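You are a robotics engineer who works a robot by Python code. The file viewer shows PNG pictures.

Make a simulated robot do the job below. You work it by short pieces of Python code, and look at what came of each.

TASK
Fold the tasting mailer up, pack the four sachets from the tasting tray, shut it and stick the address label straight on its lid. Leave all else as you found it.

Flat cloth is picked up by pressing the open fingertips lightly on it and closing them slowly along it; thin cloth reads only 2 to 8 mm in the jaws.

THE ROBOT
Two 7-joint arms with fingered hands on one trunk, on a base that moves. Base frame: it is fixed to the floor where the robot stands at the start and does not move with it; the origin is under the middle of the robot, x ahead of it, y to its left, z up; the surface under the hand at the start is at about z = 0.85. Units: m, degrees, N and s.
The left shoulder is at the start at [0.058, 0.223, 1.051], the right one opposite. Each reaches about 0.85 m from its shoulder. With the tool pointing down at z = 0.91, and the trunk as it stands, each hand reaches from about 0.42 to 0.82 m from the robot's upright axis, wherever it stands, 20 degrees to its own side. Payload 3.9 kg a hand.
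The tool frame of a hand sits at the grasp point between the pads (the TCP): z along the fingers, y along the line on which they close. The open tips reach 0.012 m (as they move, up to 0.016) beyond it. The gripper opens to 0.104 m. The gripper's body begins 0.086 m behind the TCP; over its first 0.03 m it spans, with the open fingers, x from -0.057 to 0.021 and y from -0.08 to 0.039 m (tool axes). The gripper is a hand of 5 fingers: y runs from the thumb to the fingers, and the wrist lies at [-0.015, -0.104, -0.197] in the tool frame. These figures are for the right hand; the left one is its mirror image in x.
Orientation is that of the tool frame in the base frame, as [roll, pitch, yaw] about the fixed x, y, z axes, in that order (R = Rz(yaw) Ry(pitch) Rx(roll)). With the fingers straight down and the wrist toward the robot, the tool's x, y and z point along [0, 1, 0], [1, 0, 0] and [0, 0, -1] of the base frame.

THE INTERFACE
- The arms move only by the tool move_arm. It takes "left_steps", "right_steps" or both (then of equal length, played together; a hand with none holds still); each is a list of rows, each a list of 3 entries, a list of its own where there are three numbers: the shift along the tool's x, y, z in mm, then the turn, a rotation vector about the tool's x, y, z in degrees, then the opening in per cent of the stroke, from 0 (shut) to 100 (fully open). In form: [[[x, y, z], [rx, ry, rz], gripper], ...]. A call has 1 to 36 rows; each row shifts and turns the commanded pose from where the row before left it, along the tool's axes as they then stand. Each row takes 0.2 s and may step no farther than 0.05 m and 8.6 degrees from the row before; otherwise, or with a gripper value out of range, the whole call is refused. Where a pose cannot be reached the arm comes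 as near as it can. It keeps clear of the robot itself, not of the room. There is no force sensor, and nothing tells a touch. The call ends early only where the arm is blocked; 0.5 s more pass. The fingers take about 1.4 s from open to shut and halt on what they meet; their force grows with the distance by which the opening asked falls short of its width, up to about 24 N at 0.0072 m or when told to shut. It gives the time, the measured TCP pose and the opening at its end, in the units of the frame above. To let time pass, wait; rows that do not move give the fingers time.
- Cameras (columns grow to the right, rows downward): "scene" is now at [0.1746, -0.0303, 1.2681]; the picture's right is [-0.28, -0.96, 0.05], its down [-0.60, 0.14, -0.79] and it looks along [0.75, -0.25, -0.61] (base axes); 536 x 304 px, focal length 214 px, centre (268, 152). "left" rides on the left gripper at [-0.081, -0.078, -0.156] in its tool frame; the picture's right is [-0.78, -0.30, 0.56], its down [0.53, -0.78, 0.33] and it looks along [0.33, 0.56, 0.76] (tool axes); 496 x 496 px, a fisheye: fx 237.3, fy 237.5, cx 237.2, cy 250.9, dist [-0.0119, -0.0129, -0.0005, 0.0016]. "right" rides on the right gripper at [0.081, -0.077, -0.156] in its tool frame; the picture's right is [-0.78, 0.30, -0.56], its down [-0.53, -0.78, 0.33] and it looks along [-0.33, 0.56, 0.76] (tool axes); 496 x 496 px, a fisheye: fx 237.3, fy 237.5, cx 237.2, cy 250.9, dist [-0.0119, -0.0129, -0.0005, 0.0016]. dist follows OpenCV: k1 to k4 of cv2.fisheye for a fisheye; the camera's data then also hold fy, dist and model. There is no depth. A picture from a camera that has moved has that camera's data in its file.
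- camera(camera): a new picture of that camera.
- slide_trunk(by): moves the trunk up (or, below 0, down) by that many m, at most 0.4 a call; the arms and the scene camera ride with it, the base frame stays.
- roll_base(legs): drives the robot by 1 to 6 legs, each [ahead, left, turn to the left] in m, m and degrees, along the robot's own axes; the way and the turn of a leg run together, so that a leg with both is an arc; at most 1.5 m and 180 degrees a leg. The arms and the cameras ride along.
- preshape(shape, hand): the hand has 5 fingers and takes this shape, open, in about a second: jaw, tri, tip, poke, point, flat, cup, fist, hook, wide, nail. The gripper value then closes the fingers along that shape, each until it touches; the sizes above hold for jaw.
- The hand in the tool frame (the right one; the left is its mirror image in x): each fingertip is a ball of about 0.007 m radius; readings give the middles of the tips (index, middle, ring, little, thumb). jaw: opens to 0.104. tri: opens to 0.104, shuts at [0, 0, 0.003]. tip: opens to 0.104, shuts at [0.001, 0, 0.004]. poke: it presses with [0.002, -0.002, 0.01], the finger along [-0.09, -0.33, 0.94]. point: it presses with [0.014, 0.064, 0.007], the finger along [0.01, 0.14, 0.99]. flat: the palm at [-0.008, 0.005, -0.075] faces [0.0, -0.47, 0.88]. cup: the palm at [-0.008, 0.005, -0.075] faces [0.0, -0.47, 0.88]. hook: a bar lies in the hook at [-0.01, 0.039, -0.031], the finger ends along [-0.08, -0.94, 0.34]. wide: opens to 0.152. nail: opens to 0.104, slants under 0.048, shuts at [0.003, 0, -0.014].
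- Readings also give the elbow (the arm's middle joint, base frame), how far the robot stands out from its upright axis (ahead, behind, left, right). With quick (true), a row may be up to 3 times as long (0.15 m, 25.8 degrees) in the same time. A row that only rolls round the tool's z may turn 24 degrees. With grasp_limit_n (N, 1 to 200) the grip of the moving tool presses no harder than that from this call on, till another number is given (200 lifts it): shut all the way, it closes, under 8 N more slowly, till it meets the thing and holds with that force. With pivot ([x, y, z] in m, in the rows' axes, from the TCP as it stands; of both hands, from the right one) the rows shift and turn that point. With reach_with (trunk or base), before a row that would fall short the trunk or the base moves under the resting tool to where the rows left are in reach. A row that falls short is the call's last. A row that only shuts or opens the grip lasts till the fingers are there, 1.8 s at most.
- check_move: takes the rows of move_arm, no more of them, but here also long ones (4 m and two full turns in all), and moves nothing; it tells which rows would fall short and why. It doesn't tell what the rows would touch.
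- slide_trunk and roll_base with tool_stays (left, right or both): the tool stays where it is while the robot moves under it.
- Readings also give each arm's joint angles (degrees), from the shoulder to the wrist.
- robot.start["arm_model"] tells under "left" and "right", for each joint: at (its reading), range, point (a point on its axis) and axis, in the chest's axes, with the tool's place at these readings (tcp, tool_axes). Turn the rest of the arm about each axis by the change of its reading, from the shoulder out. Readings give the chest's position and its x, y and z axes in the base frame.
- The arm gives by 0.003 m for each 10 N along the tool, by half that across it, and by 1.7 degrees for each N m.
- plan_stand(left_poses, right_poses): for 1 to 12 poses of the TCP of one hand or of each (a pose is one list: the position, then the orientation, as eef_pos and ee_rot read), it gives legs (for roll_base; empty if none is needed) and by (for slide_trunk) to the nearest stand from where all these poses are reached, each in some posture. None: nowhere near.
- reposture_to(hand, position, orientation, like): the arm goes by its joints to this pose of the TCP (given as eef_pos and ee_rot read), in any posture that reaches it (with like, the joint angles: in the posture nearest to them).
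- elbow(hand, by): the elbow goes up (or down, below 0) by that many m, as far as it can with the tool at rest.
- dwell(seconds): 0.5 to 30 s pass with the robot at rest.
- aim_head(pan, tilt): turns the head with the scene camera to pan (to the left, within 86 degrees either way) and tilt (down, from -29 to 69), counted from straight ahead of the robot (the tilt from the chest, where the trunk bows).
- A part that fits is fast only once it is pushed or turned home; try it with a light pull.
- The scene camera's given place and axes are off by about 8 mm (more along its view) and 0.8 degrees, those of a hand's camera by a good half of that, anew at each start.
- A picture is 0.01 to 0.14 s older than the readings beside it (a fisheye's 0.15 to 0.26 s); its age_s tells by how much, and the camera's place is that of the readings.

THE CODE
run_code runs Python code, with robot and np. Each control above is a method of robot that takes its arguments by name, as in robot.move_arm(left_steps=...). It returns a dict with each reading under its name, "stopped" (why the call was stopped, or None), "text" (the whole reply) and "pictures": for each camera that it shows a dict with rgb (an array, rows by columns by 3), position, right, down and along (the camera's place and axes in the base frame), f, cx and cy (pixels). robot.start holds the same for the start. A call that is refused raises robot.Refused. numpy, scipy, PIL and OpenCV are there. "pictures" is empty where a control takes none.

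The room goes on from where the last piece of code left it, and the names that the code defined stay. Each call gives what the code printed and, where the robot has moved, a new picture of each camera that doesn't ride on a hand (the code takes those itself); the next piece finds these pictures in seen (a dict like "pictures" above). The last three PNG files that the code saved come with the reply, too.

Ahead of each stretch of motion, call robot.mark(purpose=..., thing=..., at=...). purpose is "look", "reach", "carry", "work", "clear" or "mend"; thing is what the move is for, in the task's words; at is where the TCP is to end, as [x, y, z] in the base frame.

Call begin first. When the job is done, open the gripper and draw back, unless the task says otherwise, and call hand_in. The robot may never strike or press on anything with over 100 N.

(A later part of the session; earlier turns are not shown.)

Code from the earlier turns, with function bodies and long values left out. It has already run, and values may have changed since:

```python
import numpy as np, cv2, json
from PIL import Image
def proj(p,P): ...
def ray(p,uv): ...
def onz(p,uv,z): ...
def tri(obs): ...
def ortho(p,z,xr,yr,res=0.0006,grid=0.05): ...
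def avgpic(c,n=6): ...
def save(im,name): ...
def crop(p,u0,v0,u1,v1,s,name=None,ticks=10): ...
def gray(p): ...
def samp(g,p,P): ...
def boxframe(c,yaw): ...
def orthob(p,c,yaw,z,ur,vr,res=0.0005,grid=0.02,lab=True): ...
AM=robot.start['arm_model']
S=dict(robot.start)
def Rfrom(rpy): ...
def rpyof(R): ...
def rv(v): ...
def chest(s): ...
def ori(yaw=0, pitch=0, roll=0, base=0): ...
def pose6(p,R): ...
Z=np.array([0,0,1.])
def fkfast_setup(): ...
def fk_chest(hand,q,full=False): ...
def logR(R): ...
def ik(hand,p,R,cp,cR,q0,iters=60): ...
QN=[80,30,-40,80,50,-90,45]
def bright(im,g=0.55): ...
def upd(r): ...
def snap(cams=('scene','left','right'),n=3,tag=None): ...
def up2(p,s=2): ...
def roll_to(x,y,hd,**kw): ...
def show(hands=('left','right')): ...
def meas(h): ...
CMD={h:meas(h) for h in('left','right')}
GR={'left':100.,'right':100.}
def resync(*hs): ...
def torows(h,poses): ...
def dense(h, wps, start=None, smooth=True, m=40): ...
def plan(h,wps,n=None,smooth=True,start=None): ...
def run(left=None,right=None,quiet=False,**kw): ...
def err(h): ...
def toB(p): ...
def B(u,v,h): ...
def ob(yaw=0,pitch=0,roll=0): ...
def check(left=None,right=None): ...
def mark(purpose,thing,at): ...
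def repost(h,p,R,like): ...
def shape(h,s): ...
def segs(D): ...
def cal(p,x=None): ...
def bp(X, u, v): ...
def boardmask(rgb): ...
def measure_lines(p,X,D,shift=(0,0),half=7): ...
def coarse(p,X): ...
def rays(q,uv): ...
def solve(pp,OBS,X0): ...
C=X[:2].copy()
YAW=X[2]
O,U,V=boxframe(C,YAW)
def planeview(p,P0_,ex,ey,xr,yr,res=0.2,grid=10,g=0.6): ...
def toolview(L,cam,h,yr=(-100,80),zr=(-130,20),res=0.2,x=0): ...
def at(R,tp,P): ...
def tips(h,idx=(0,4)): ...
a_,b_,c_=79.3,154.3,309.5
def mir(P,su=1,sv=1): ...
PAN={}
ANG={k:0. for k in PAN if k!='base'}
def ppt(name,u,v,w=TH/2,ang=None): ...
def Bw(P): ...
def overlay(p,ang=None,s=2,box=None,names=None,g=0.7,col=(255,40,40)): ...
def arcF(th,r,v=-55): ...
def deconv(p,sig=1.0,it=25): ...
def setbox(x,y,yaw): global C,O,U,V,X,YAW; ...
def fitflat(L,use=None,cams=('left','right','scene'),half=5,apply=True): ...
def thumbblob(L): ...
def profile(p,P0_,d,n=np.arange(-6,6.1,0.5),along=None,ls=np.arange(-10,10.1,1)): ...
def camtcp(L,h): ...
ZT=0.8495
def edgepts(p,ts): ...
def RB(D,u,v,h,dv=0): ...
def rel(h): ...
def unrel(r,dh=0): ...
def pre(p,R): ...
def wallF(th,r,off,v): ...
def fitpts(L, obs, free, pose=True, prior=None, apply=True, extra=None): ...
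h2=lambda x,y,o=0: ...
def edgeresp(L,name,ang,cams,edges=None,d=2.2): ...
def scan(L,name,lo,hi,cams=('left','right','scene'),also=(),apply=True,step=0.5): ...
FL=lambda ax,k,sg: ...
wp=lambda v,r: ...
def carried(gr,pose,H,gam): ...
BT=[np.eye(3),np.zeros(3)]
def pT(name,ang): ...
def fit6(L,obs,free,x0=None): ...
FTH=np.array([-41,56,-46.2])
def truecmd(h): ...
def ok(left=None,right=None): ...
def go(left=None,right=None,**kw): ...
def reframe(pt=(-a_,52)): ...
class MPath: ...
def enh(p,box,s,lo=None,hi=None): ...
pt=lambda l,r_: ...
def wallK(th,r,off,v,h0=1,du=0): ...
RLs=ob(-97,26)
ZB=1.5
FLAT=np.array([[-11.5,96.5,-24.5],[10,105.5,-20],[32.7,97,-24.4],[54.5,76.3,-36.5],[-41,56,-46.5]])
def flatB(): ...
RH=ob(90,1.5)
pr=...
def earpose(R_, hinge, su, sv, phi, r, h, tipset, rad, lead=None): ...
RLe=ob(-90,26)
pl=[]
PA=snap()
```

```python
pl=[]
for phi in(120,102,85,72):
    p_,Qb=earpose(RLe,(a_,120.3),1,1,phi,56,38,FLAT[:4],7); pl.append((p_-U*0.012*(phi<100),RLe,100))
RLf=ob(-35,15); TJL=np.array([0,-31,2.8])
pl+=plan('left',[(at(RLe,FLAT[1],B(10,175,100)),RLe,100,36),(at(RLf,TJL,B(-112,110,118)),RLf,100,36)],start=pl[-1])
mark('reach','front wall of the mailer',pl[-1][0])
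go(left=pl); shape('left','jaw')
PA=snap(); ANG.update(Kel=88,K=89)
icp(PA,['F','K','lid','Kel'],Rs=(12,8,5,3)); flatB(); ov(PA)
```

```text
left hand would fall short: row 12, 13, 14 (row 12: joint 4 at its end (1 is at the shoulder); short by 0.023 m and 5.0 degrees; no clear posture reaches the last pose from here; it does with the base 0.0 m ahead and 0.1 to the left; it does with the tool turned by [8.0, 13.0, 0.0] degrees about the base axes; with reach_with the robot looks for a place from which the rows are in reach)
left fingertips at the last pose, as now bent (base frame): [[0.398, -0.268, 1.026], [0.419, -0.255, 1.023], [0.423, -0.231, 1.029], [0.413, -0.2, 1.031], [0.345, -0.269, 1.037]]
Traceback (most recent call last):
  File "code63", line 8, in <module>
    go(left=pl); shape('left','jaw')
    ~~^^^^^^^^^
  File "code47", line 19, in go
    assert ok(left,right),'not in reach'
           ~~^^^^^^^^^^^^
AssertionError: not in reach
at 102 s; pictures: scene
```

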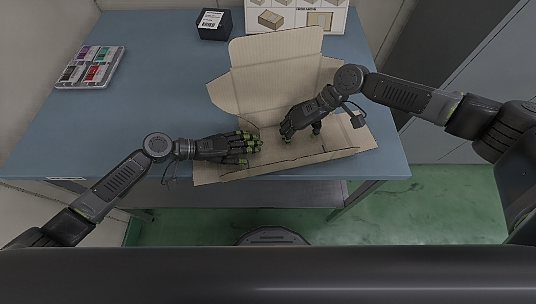

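```python
cp,cR=chest(S); x0,y0,h0=S['robot x, y, heading']; Ro,Ru,Rv_=boxframe((x0,y0),h0)
def marg(h,p_,R_,d=(0,0),q0=QN):
    q,e,er,m=ik(h,p_,R_,cp+Ru*d[0]+Rv_*d[1],cR,q0); rg=np.array(AM[h]['range']); j=np.minimum(q-rg[:,0],rg[:,1]-q).argmin()+1
    return f'{m:.0f}(j{j})' if e<0.002 else f'x{e*1000:.0f}'
for d in((0,0),(-0.06,0)):
  for yw,pt in((-35,15),(-50,10),(-60,5),(-60,25),(-75,25),(-90,25),(-90,35)):
    R_=ob(yw,pt)
    print(d,yw,pt,[marg('left',at(R_,TJL,B(*b)),R_,d) for b in[(-112,110,100),(-100,90,62),(-37,85,53),(-100,178,45),(-34,89,45),(-60,275,-14)]])
print([marg('right',*CMD['right'],d) for d in((0,0),(-0.06,0))])
print([marg('left',at(ob(-90,pt),(0,40,4),B(0,v,h)),ob(-90,pt)) for pt,v,h in((50,190,95),(50,95,120),(25,60,88),(0,105,30))])
```

```text
(0, 0) -35 15 ['x6', '7(j4)', '16(j4)', '1(j4)', '17(j4)', '13(j4)']
(0, 0) -50 10 ['1(j4)', '9(j4)', '19(j4)', '3(j4)', '20(j4)', '15(j4)']
(0, 0) -60 5 ['4(j4)', '12(j4)', '22(j4)', '6(j4)', '23(j4)', '18(j4)']
(0, 0) -60 25 ['x4', '8(j4)', '18(j4)', '6(j4)', '19(j4)', '22(j4)']
(0, 0) -75 25 ['4(j4)', '12(j4)', '23(j4)', '11(j4)', '24(j4)', '28(j4)']
(0, 0) -90 25 ['10(j4)', '18(j4)', '30(j4)', '16(j4)', '31(j4)', '34(j4)']
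(0, 0) -90 35 ['12(j4)', '20(j4)', '32(j4)', '21(j4)', '33(j4)', '40(j4)']
(-0.06, 0) -35 15 ['8(j4)', '15(j4)', '26(j4)', '9(j4)', '27(j4)', '20(j4)']
(-0.06, 0) -50 10 ['11(j4)', '18(j4)', '30(j4)', '12(j4)', '31(j4)', '24(j4)']
(-0.06, 0) -60 5 ['14(j4)', '22(j4)', '34(j4)', '16(j4)', '35(j4)', '27(j4)']
(-0.06, 0) -60 25 ['9(j4)', '17(j4)', '28(j4)', '14(j4)', '29(j4)', '30(j4)']
(-0.06, 0) -75 25 ['14(j4)', '22(j4)', '34(j4)', '20(j4)', '35(j4)', '36(j4)']
(-0.06, 0) -90 25 ['21(j4)', '28(j4)', '42(j4)', '27(j4)', '43(j4)', '44(j4)']
(-0.06, 0) -90 35 ['23(j4)', '30(j4)', '44(j4)', '30(j4)', '45(j4)', '49(j6)']
['43(j6)', '40(j6)']
['39(j6)', '42(j4)', '34(j4)', '33(j4)']
at 102 s; pictures: none, as the robot has not moved
```

```python
pl=[]
for phi in(120,102,85,72):
    p_,Qb=earpose(RLe,(a_,120.3),1,1,phi,56,38,FLAT[:4],7); pl.append((p_-U*0.008*(phi<100),RLe,100))
RLf=ob(-72,28); TJL=np.array([0,-35.5,2.8])
pl+=plan('left',[(at(RLe,FLAT[1],B(0,160,125)),RLe,100,36),(at(RLf,TJL,B(-104,125,100)),RLf,100,36)],start=pl[-1])
mark('reach','front wall of the mailer',pl[-1][0])
go(left=pl); shape('left','jaw')
PA=snap(); ANG.update(Kel=88,K=89)
icp(PA,['F','K','lid','Kel'],Rs=(12,8,5,3)); flatB(); ov(PA)
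```

```text
left: t=105.6 box [-95.5  95.8 118.4] err(uvz) [-0.7 -0.7 -0.7] rot [0.1 0.1 0.1] w 0.096 q [1, 41, -33, 141, 42, -46, -5]
left jaw 0.0965 [[-0.0066, 0.06, 0.002], [0.0106, 0.0596, 0.0046], [0.0278, 0.0636, -0.0017], [0.0436, 0.0588, -0.0211], [-0.0088, -0.0521, 0.0042]]
moved [-0.9  0.6 -0.1] {'F': (83.4, 168), 'K': (82.5, 0), 'lid': (4.0, 0), 'Kel': (92.6, 70)} inliers 933 / 1084
at 107 s; pictures: scene, a.png
```

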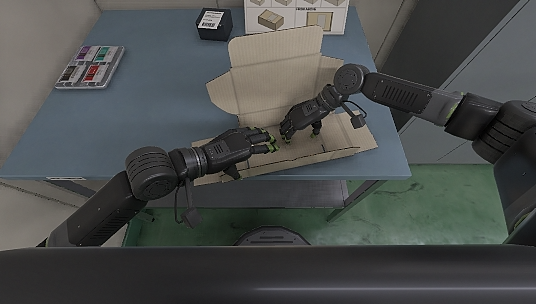

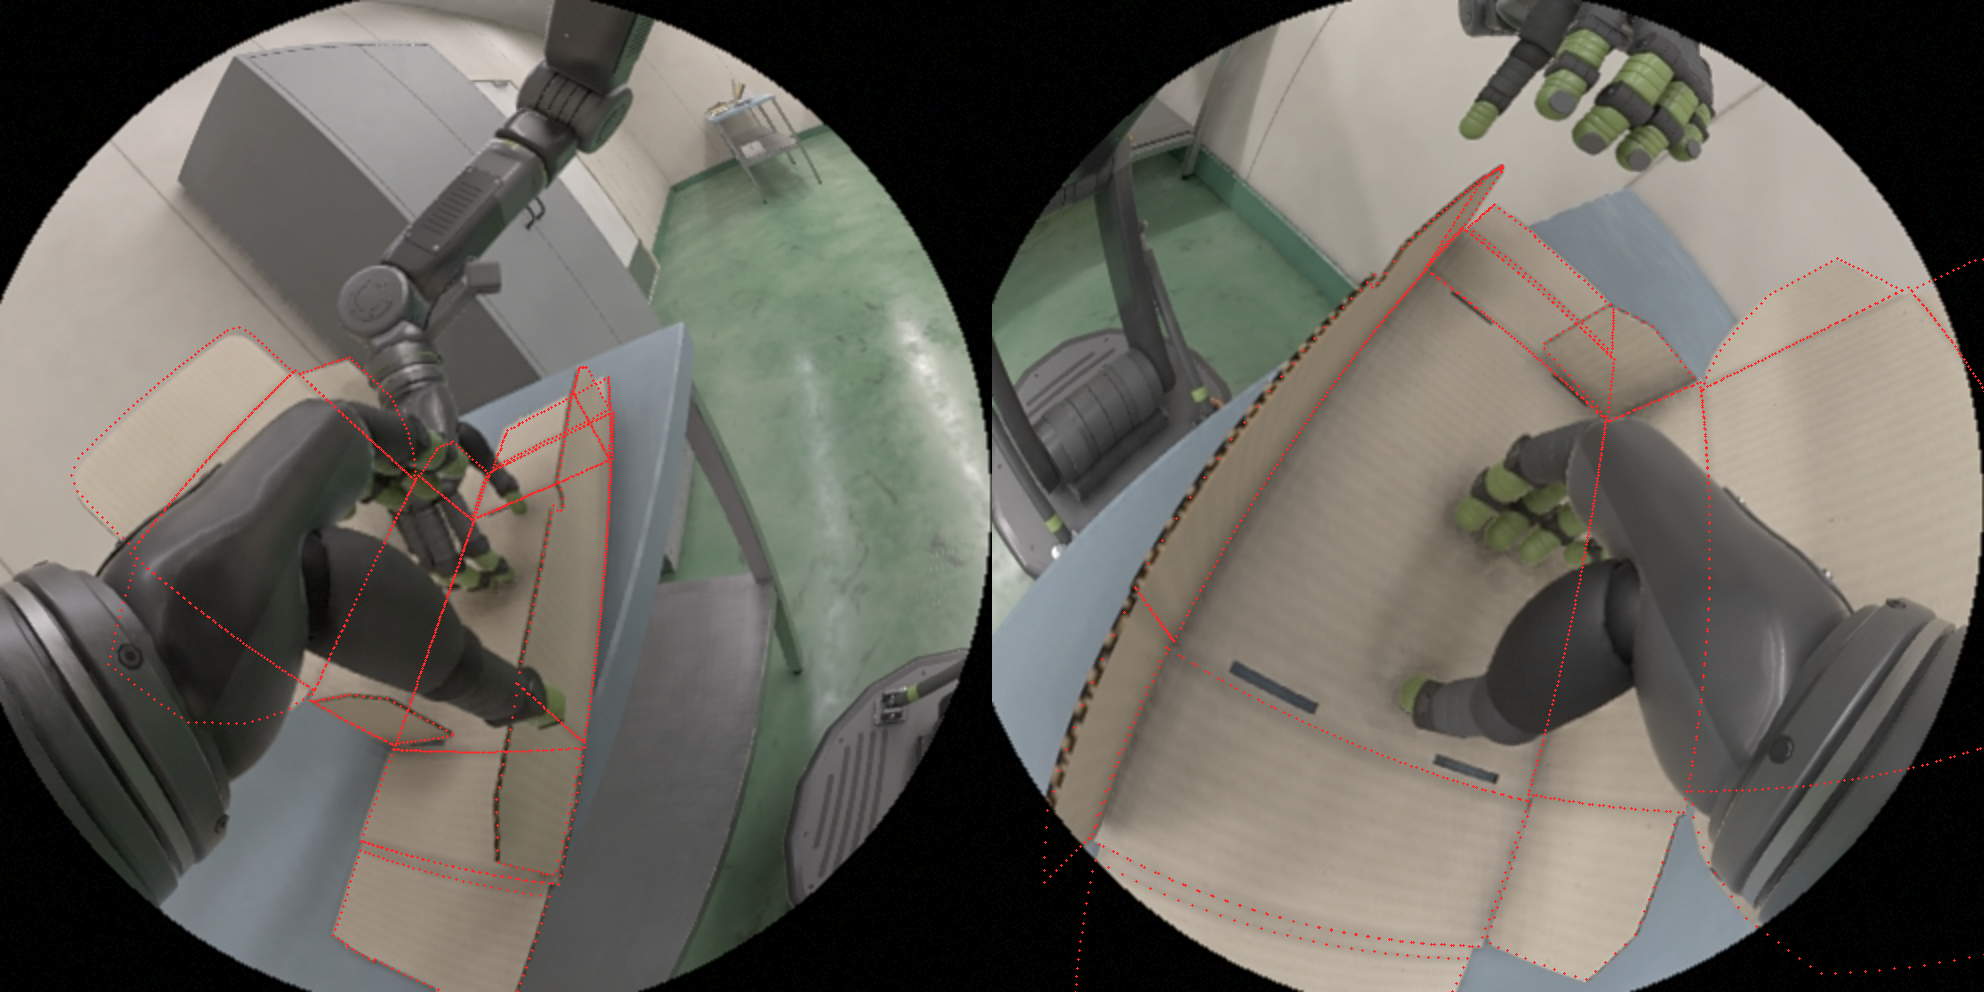

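```python
RLf=ob(-66,27)
def wallF(th,r,off,v): 
    t=np.radians(th); return B(-a_-r*np.cos(t)-off*np.sin(t),v,2.5+r*np.sin(t)-off*np.cos(t))
pl=plan('left',[(at(RLf,TJL,B(-104,104,72)),RLf,62,20),(at(RLf,TJL,wallF(80,64,9.5,96)),RLf,55,14)])
pl+=[(at(RLf,TJL,wallF(th,64,9.5,96)),RLf,55) for th in(90,102,114,125,134,140,143)]
pr=[(CMD['right'][0]-Z*0.001,CMD['right'][1],62)]
mark('work','front wall of the mailer',pl[-1][0])
go(left=pl,right=pr); tips('left',(0,4))
PA=snap(); ANG.update(F=135,K=84,lid=2)
icp(PA,['F','K','lid','Kel'],Rs=(16,12,8,5,3)); flatB(); ov(PA)
```

```text
left: t=109.4 box [-21.8  66.6  66.4] err(uvz) [-0.2 -1.7 -0.8] rot [0.1 0.3 0.1] w 0.0565 q [7, 33, -36, 124, 39, -43, -7]
right: t=109.4 box [  6.2 -56.6  15.1] err(uvz) [ 1.  -1.1  9.1] rot [-0.8 -0.6  0.2] w 0.0622 q [61, 39, -82, 89, 102, -58, -65]
    left idx tool [-5.7 34.9  4.3] box [-13.4  34.1  78.3]
    left thumb tool [ -0.2 -37.2   3.7] box [-34.9  95.3  46.3]
moved [ 8.3 -0.6 -3.5] {'F': (135.2, 58), 'K': (82.7, 0), 'lid': (3.6, 0), 'Kel': (92.6, 23)} inliers 662 / 781
at 109 s; pictures: scene, a.png
```

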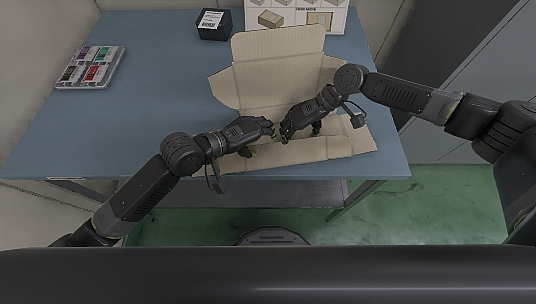

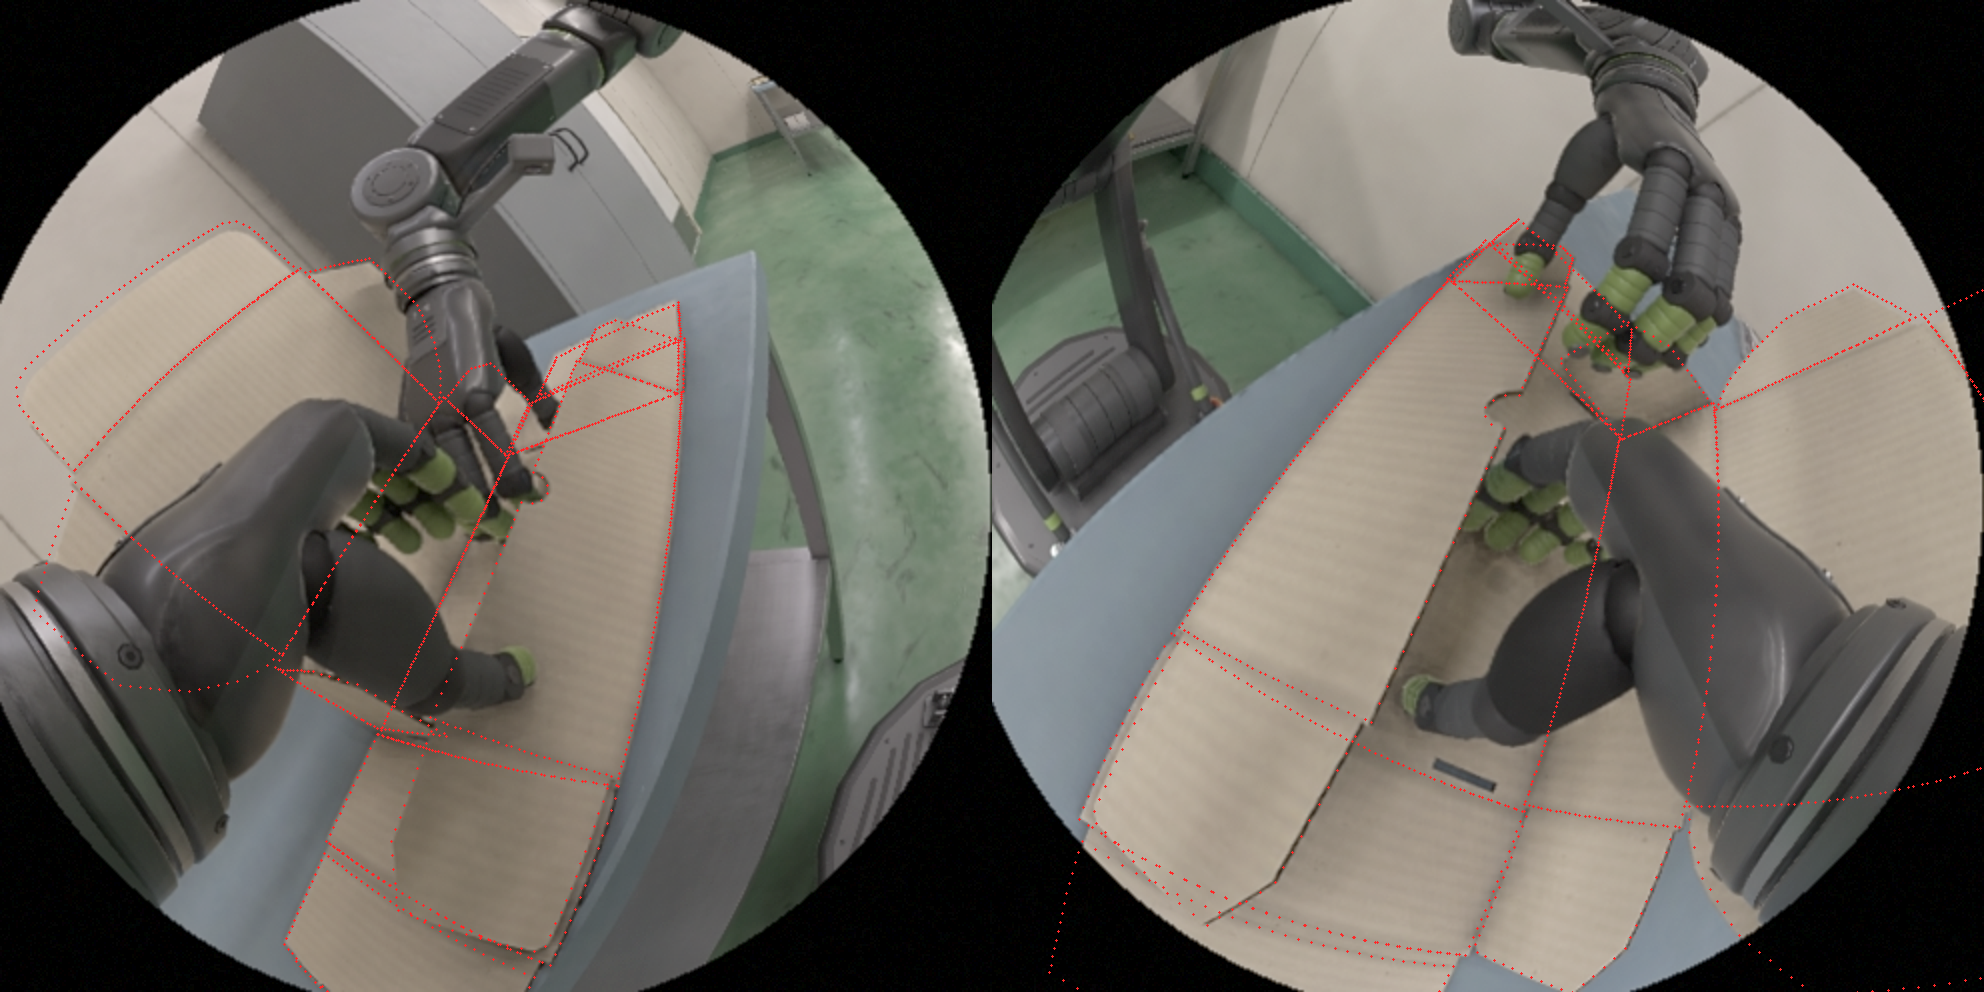

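```python
import inspect
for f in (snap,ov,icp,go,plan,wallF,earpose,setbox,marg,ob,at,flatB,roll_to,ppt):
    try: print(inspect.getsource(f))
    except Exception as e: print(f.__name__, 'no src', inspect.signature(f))
print(ANG); print(PAN.keys())
L=snap(); ov(L)
show()
```

```text
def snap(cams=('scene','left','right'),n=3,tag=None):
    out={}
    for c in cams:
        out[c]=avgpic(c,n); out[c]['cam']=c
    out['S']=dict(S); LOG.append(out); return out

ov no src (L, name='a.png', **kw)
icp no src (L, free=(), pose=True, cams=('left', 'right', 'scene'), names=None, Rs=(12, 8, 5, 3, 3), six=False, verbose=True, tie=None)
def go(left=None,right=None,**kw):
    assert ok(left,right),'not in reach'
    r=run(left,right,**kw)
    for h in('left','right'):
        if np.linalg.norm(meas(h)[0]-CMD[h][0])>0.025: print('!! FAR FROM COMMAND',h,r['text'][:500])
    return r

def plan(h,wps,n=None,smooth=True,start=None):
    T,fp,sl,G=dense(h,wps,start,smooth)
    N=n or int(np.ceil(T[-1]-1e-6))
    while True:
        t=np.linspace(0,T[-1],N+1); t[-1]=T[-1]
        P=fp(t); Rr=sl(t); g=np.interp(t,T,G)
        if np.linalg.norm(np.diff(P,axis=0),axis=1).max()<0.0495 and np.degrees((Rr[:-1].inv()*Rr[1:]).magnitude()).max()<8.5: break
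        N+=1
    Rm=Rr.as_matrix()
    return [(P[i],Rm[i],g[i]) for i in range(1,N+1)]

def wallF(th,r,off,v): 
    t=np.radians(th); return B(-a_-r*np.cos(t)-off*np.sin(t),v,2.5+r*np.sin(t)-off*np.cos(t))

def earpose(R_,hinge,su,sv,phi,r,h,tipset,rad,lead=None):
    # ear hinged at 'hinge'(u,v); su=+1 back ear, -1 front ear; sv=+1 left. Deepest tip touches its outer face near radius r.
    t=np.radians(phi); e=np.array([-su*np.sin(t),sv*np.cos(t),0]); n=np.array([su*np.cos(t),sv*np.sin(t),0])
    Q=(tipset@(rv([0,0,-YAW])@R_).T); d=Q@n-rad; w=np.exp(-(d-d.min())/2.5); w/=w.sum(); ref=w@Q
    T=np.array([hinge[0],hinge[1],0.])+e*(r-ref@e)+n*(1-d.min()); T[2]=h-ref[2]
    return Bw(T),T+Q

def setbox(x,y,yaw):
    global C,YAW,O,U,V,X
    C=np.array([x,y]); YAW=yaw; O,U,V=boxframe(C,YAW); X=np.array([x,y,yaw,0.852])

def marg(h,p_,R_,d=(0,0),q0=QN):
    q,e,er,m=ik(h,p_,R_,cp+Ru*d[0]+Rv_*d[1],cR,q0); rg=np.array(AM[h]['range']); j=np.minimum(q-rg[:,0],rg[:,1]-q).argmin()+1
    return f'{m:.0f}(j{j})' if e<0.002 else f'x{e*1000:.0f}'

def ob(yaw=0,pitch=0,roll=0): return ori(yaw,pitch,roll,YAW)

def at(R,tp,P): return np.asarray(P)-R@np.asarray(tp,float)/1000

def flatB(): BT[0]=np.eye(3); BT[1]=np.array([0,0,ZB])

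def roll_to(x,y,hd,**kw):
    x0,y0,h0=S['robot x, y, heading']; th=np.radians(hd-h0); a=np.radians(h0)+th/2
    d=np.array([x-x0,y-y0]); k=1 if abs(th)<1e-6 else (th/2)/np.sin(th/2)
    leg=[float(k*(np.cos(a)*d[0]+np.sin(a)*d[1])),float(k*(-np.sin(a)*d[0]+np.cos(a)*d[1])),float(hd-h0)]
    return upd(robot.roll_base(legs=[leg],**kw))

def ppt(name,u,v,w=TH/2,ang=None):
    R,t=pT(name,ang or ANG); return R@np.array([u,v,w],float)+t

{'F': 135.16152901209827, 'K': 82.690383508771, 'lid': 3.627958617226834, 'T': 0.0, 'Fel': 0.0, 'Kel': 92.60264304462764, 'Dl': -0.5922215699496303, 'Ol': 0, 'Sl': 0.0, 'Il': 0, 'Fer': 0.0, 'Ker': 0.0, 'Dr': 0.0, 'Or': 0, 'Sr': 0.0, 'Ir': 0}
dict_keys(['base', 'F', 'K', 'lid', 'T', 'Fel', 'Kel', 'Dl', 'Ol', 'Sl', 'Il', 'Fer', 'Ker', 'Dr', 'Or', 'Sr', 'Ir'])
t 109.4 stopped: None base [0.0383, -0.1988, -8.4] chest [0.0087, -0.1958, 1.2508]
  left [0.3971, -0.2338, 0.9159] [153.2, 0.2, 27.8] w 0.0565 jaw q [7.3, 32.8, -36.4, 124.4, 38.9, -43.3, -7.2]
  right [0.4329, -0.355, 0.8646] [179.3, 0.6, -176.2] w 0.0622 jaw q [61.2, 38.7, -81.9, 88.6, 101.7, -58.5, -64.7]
at 109 s; pictures: a.png
```

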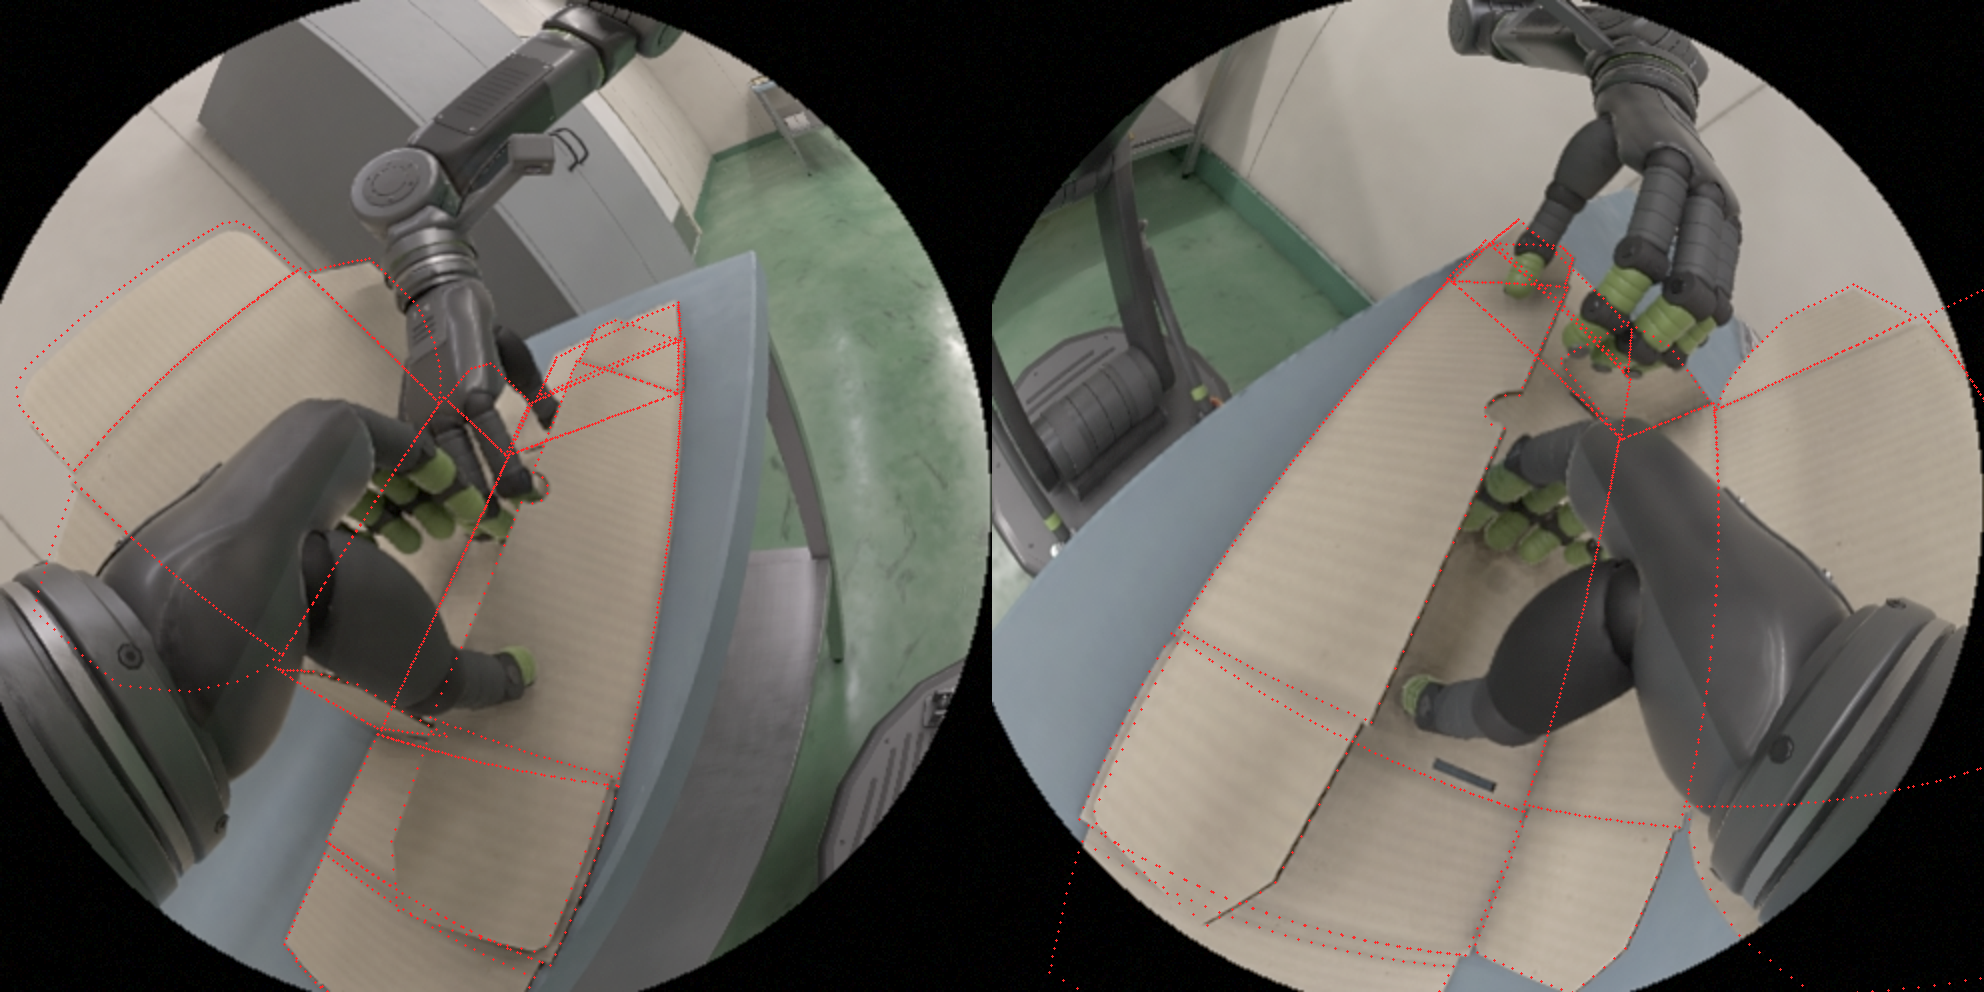

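```python
print(C,YAW)
def edge_u(v):
    # u of the table's front edge at box v
    p0=np.array([0.323,-0.27,ZT]); d=np.array([0.158,1,0]); a=toB(p0); b=toB(p0+d*0.1)
    return a[0]+(b[0]-a[0])*(v-a[1])/(b[1]-a[1])
for v in (-280,-120,0,120,200,240,280): print(v, round(edge_u(v),1))
for h in ('left','right'):
    print(h,'cmd',toB(CMD[h][0]).round(1),'meas',toB(meas(h)[0]).round(1),GR[h])
    print(np.array([toB(t) for t in tips(h)]).round(1) if True else '')
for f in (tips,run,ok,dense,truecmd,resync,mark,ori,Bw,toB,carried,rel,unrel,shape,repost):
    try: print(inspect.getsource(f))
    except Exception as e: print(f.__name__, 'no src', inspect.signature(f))
save(up2(L['scene']['rgb'],3) if False else L['scene']['rgb'],'s.png') if False else None
from PIL import Image
Image.fromarray(np.clip(L['scene']['rgb'],0,255).astype(np.uint8)).resize((1608,912),Image.LANCZOS).save('s.png')
```

```text
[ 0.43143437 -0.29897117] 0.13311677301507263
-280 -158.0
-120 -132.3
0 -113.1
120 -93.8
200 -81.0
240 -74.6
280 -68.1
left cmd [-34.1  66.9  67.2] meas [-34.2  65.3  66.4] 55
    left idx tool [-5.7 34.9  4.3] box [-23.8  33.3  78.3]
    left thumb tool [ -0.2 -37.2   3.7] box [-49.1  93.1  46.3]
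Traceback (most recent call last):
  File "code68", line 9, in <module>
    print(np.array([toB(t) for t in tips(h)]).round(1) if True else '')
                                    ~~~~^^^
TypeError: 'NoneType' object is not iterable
at 109 s; pictures: none, as the robot has not moved
```

```python
tips('right'); print(toB(CMD['right'][0]).round(1))
from PIL import Image
Image.fromarray(np.clip(L['scene']['rgb'],0,255).astype(np.uint8)).resize((1608,912),Image.LANCZOS).save('s.png')
print(S.keys())
```

```text
right idx tool [ 5.7 39.   3.9] box [ -6.8 -17.4  11.6]
    right thumb tool [ -0.4 -40.1   2.6] box [  4.3 -96.   12. ]
[  0.2 -55.    6. ]
dict_keys(['stopped', 'text', 'time_s', 'left_eef_pos', 'left_ee_rot', 'left_gripper_width', 'left_shape', 'left_fingertips', 'left_joint angles', 'left_elbow', 'right_eef_pos', 'right_ee_rot', 'right_gripper_width', 'right_shape', 'right_fingertips', 'right_joint angles', 'right_elbow', 'trunk travel left (down, up)', 'robot x, y, heading', 'stands out', 'chest position', 'chest axes', 'head pan, tilt', 'pictures', 'arm_model', "left joints allow a turn about the tool's z of", "right joints allow a turn about the tool's z of", 'left hand out of reach, approached as far as the arm can', 'cut short'])
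at 109 s; pictures: s.png
```

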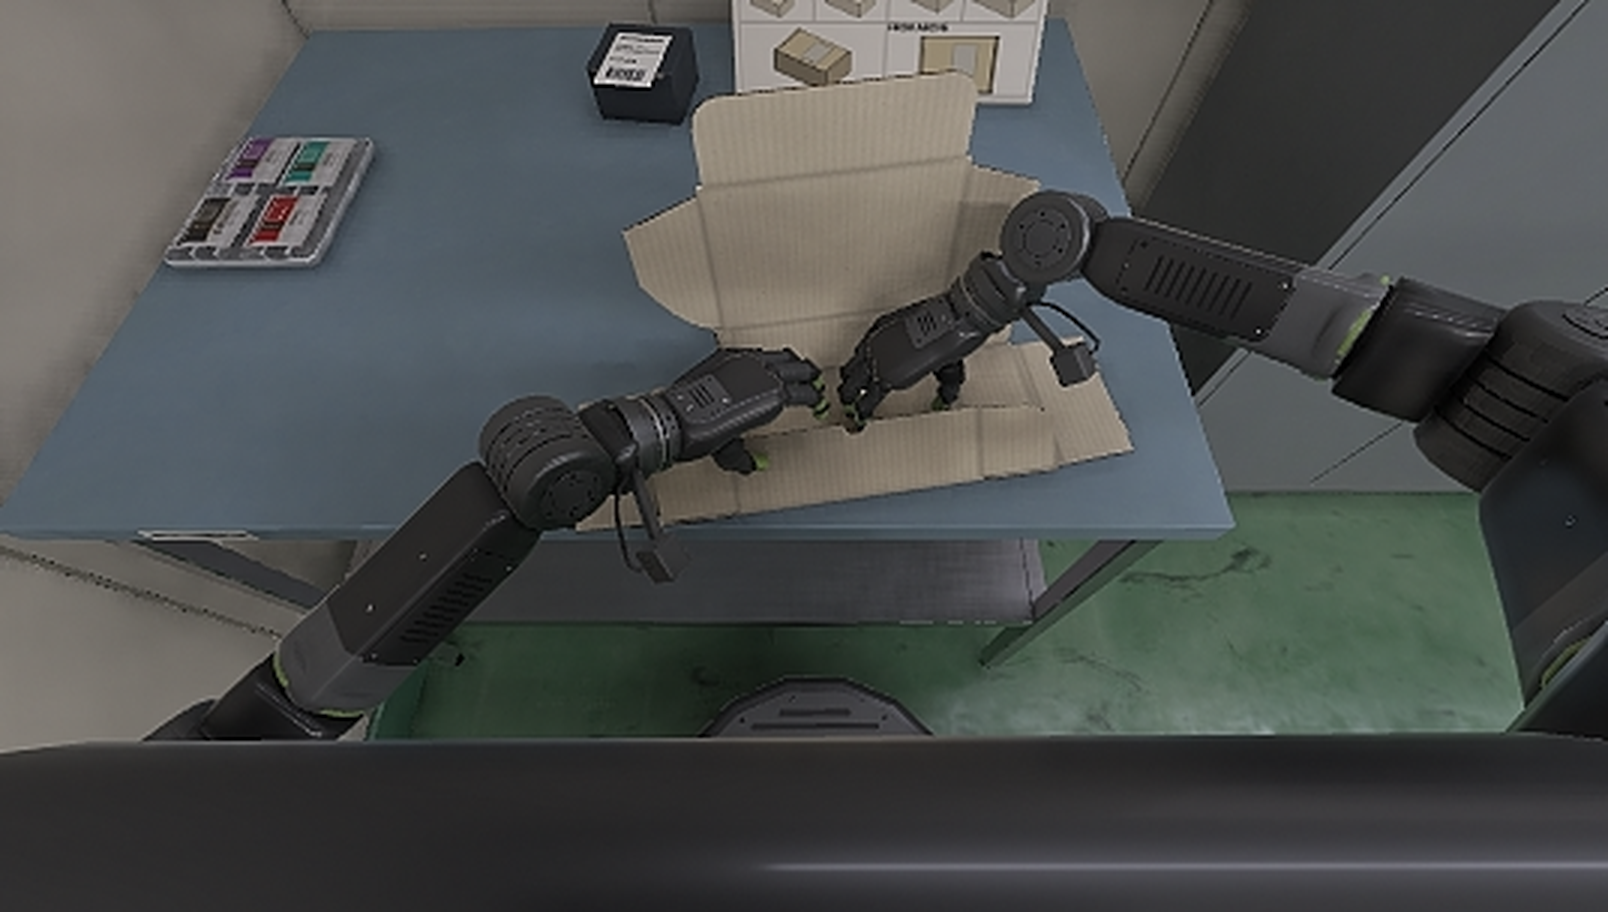

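```python
cp,cR=chest(S)
print(AM['left']['range']); print(AM['right']['range']); print(Ru,Rv_,QN)
def TJ(g,h='left'): return np.array([0,-(g*1.04/2+8),2.8])
def FJ(g,h='left'): return np.array([11 if h=='left' else -11,(g*1.04/2+7),4.0])
qL=np.array(S['left_joint angles'])
def earF(phi,r,h,off=9.3,sv=1,hu=-a_-2):
    t=np.radians(phi); return B(hu+r*np.sin(t)-off*np.cos(t),sv*(120.3+r*np.cos(t)+off*np.sin(t)),h)
for yaw in (-62,-70,-80):
  for pit,g in ((27,75),(35,62)):
    R=ob(yaw,pit); print(yaw,pit,[marg('left',at(R,TJ(g),earF(ph,56,48,off=14 if ph==0 else 9)),R,q0=qL) for ph in (0,45,90,135)])
print('side')
for d in ((0,0),(-0.04,0),(-0.07,0)):
  for pit in (35,45,50):
    R=ob(-88,pit); print(d,pit,[marg('left',at(R,TJ(60),B(*P)),R,d,q0=qL) for P in ((-115,290,-18),(-95,268,-18),(-60,240,90),(-20,190,130),(-20,290,30),(-20,135,60))], [marg('left',B(-20,122,25),ob(-88,0),d,q0=qL)], marg('right',*CMD['right'],d,q0=np.array(S['right_joint angles'])))
```

```text
[[-66.0, 170.0], [-23.0, 147.0], [-147.0, 147.0], [2.0, 144.0], [-164.0, 164.0], [-115.0, 115.0], [-172.0, 172.0]]
[[-66.0, 170.0], [-23.0, 147.0], [-147.0, 147.0], [2.0, 144.0], [-164.0, 164.0], [-115.0, 115.0], [-172.0, 172.0]]
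[ 0.98927233 -0.14608303  0.        ] [0.14608303 0.98927233 0.        ] [80, 30, -40, 80, 50, -90, 45]
-62 27 ['10(j4)', '18(j4)', '23(j4)', '23(j4)']
-62 35 ['13(j4)', '19(j4)', '23(j4)', '23(j4)']
-70 27 ['13(j4)', '21(j4)', '26(j4)', '26(j4)']
-70 35 ['16(j4)', '23(j4)', '27(j4)', '27(j4)']
-80 27 ['17(j4)', '25(j4)', '30(j4)', '30(j4)']
-80 35 ['20(j4)', '28(j4)', '32(j4)', '31(j4)']
side
(0, 0) 35 ['37(j4)', '38(j4)', '27(j4)', '29(j4)', '45(j4)', '36(j4)'] ['35(j4)'] 53(j6)
(0, 0) 45 ['38(j6)', '41(j6)', '32(j4)', '32(j4)', '37(j6)', '40(j4)'] ['35(j4)'] 53(j6)
(0, 0) 50 ['33(j6)', '36(j6)', '34(j4)', '34(j4)', '32(j6)', '42(j4)'] ['35(j4)'] 53(j6)
(-0.04, 0) 35 ['42(j4)', '44(j4)', '34(j4)', '37(j4)', '44(j6)', '44(j4)'] ['44(j4)'] 49(j6)
(-0.04, 0) 45 ['38(j6)', '41(j6)', '39(j4)', '40(j4)', '35(j6)', '48(j4)'] ['44(j4)'] 49(j6)
(-0.04, 0) 50 ['33(j6)', '35(j6)', '41(j4)', '42(j4)', '31(j6)', '50(j2)'] ['44(j4)'] 49(j6)
(-0.07, 0) 35 ['47(j4)', '50(j4)', '40(j4)', '44(j4)', '42(j6)', '51(j4)'] ['50(j6)'] 46(j6)
(-0.07, 0) 45 ['38(j6)', '40(j6)', '45(j4)', '47(j4)', '34(j6)', '52(j2)'] ['50(j6)'] 46(j6)
(-0.07, 0) 50 ['33(j6)', '35(j6)', '41(j6)', '46(j6)', '30(j6)', '48(j2)'] ['50(j6)'] 46(j6)
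at 109 s; pictures: none, as the robot has not moved
```

```python
R1=ob(-66,29); RE=ob(-72,33); gE=65
w=[(at(R1,TJ(58),wallF(118,56,10.3,94)),R1,58,20),
   (at(RE,TJ(62),wallF(96,54,10.3,97)),RE,62,20),
   (at(RE,TJ(gE),B(-99,112,52)),RE,gE,25),
   (at(RE,TJ(gE),B(-100,160,50)),RE,gE,35)]
w+=[(at(RE,TJ(gE),earF(ph,56,50,hu=-a_-3.5)),RE,gE,25) for ph in (0,25,50,75,100)]
pl=plan('left',w); print(len(pl))
mark('work','tasting mailer: left front ear',pl[-1][0])
go(left=pl)
L=snap(); ANG['F']=87; ANG['Fel']=97
icp(L,('F','Fel','K','Kel','lid')); flatB(); print(C,YAW,{k:round(v,1) for k,v in ANG.items() if v}); ov(L); tips('left')
```

```text
10
left: t=111.9 box [-16.8  89.9  73.1] err(uvz) [-1.2  2.1 -2. ] rot [0.5 0.3 0.3] w 0.0724 q [19, 47, -47, 117, 72, -26, -28]
moved [-9.1 -3.2  1.2] {'F': (91.3, 11), 'Fel': (84.7, 22), 'K': (76.0, 0), 'Kel': (116.3, 6), 'lid': (4.5, 0)} inliers 157 / 195
[ 0.42238633 -0.30215874] 1.3153023082916502 {'F': 91.3, 'K': 76.0, 'lid': 4.5, 'Fel': 84.7, 'Kel': 116.3, 'Dl': -0.6}
    left idx tool [-5.9 42.   3.9] box [-0.4 55.6 92.3]
    left thumb tool [ -1.6 -49.1   2.7] box [-19.2 131.   44.5]
at 112 s; pictures: scene, a.png
```

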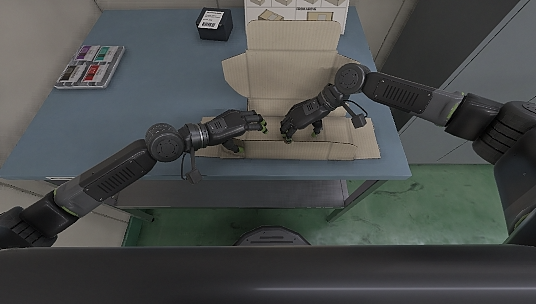

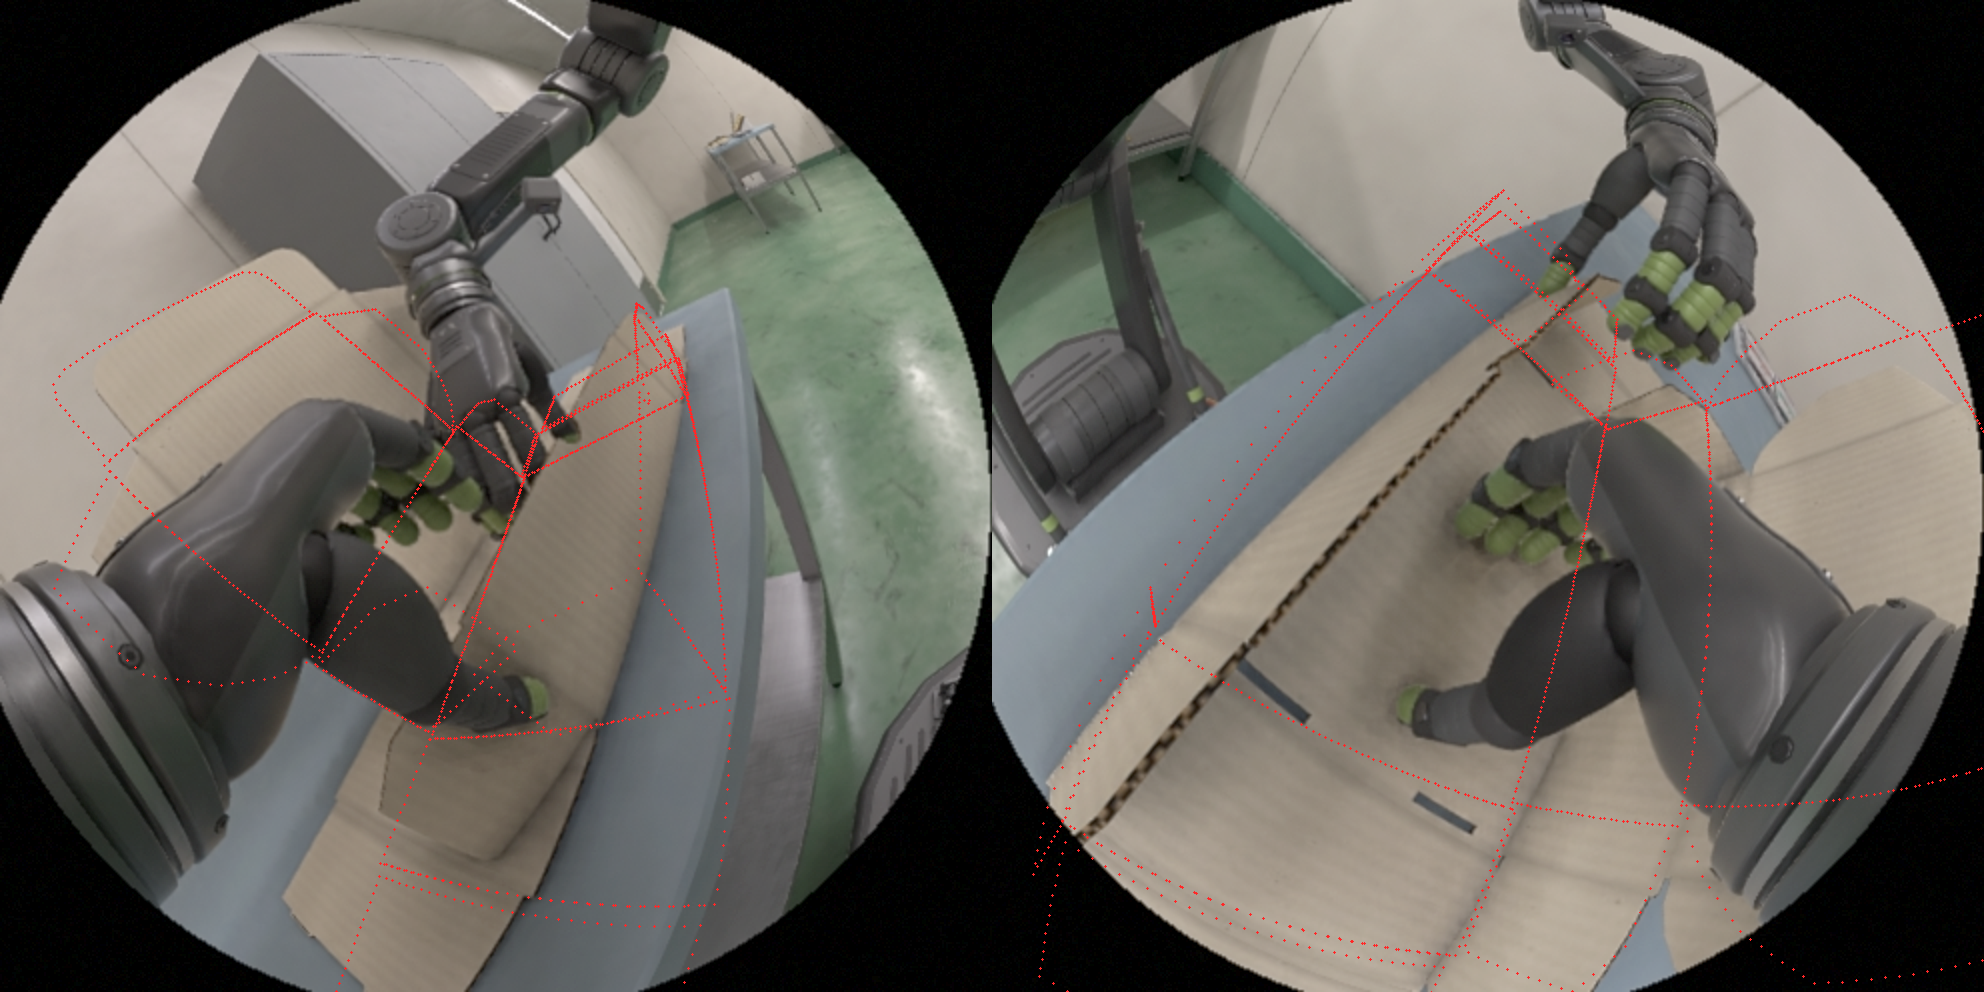

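```python
Image.fromarray(np.clip(L['scene']['rgb'],0,255).astype(np.uint8)).resize((1608,912),Image.LANCZOS).save('s.png')
pr=cal(L['right']); plf=cal(L['left']); ps=cal(L['scene'])
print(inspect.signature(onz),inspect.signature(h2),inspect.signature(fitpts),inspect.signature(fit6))
for (x,y) in ((1414,797),(1473,830),(1240,665),(1308,718)):
    P=onz(pr,h2(x,y,992),ZT+0.003); print(P.round(4),toB(P).round(1))
for (x,y) in ((283,897),):
    P=onz(plf,h2(x,y,0),ZT+0.003); print(P.round(4),toB(P).round(1))
tips('right'); err('right')
```

```text
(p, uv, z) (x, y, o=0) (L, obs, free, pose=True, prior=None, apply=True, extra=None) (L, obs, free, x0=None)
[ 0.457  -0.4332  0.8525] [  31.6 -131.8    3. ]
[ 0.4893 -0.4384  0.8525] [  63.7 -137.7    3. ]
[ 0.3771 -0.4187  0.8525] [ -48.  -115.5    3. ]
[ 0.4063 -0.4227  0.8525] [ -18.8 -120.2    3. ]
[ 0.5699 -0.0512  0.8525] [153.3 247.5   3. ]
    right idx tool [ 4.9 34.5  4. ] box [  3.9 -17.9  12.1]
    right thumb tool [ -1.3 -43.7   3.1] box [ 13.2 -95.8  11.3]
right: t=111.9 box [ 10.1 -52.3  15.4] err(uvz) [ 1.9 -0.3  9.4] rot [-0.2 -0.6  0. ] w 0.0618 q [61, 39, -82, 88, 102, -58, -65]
at 112 s; pictures: s.png
```

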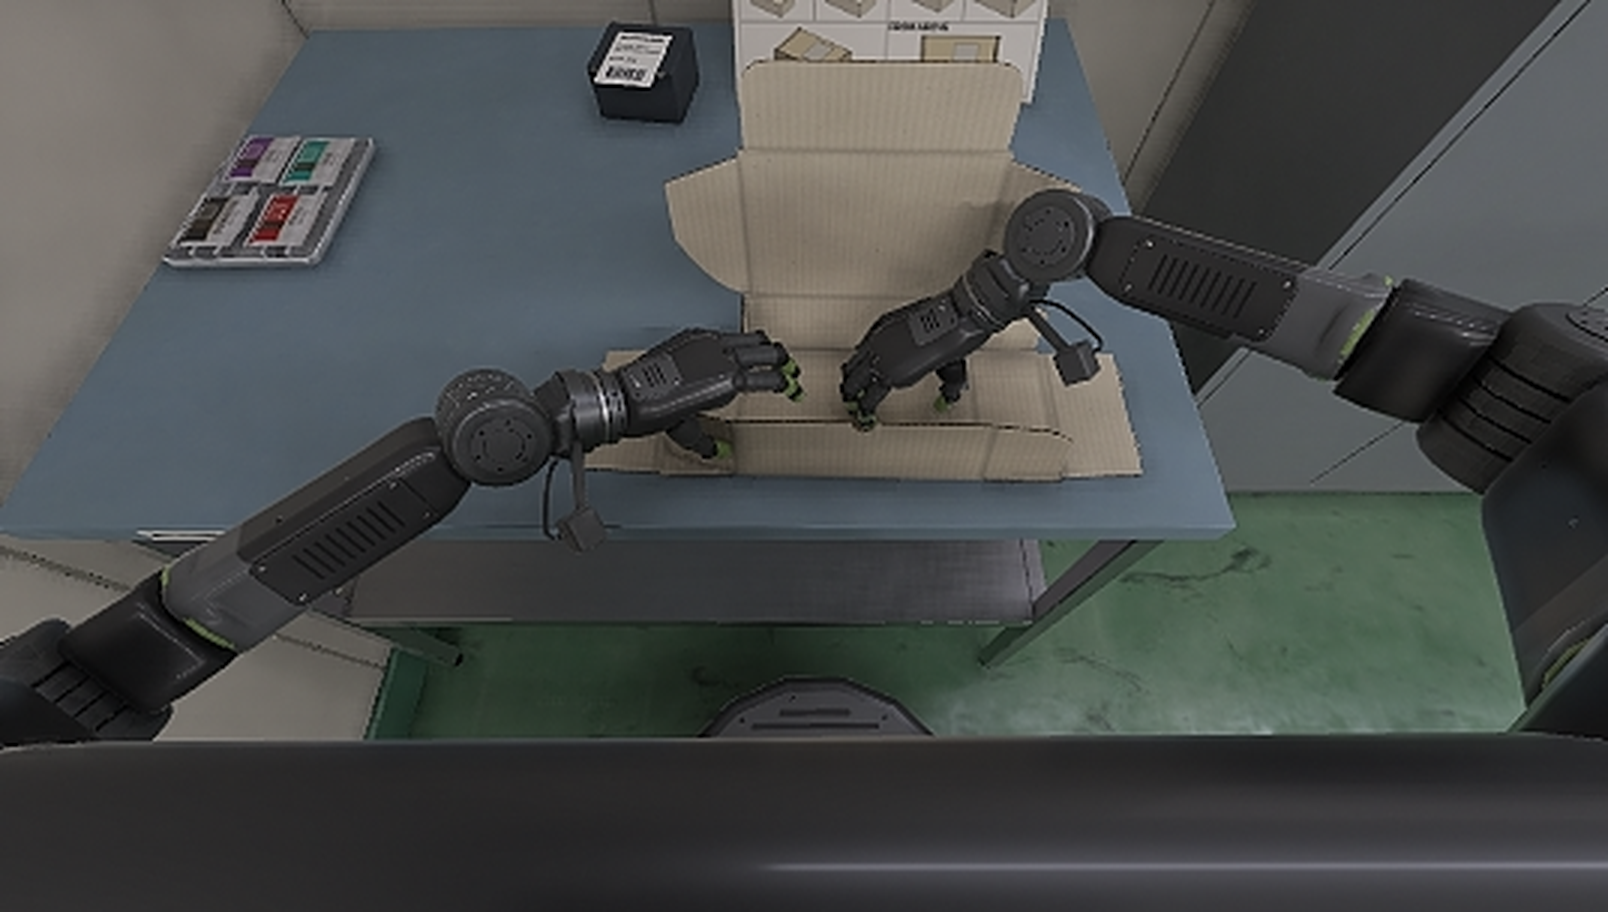

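```python
m=(np.array([0.457,-0.4332])+[0.4893,-0.4384]+np.array([0.3771,-0.4187])+[0.4063,-0.4227])/4
yw=-9.8; c=m+0.1172*np.array([-np.sin(np.radians(yw)),np.cos(np.radians(yw))])
setbox(c[0],c[1],yw); ANG.update(F=105,Fel=5,K=83,Kel=92,lid=3)
icp(L,('F','Fel','K','Kel','lid')); flatB(); print(C,YAW,{k:round(v,1) for k,v in ANG.items() if v}); ov(L); tips('left'); tips('right',(0,1,2,3,4))
for v in (-280,0,280): print(v, round(edge_u(v),1))
```

```text
moved [-1.8  0.1 -0.2] {'F': (104.2, 126), 'Fel': (7.2, 15), 'K': (80.9, 0), 'Kel': (91.0, 26), 'lid': (5.3, 0)} inliers 776 / 910
[ 0.45063354 -0.31238286] -10.048646257755529 {'F': 104.2, 'K': 80.9, 'lid': 5.3, 'Fel': 7.2, 'Kel': 91.0, 'Dl': -0.6}
    left idx tool [-5.9 42.   3.9] box [-41.   59.6  92.3]
    left thumb tool [ -1.6 -49.1   2.7] box [-74.2 129.8  44.5]
    right idx tool [ 4.9 34.5  4. ] box [-22.3 -11.7  12.1]
    right mid tool [-11.5  35.8   2.7] box [-6.6 -6.6 13.6]
    right ring tool [-27.7  39.8  -0.1] box [ 8.1  1.1 16.7]
    right lit tool [-42.6  42.2 -12.7] box [22.   6.6 29.5]
    right thumb tool [ -1.3 -43.7   3.1] box [  2.2 -86.2  11.3]
-280 -127.5
0 -132.7
280 -137.9
at 112 s; pictures: a.png
```

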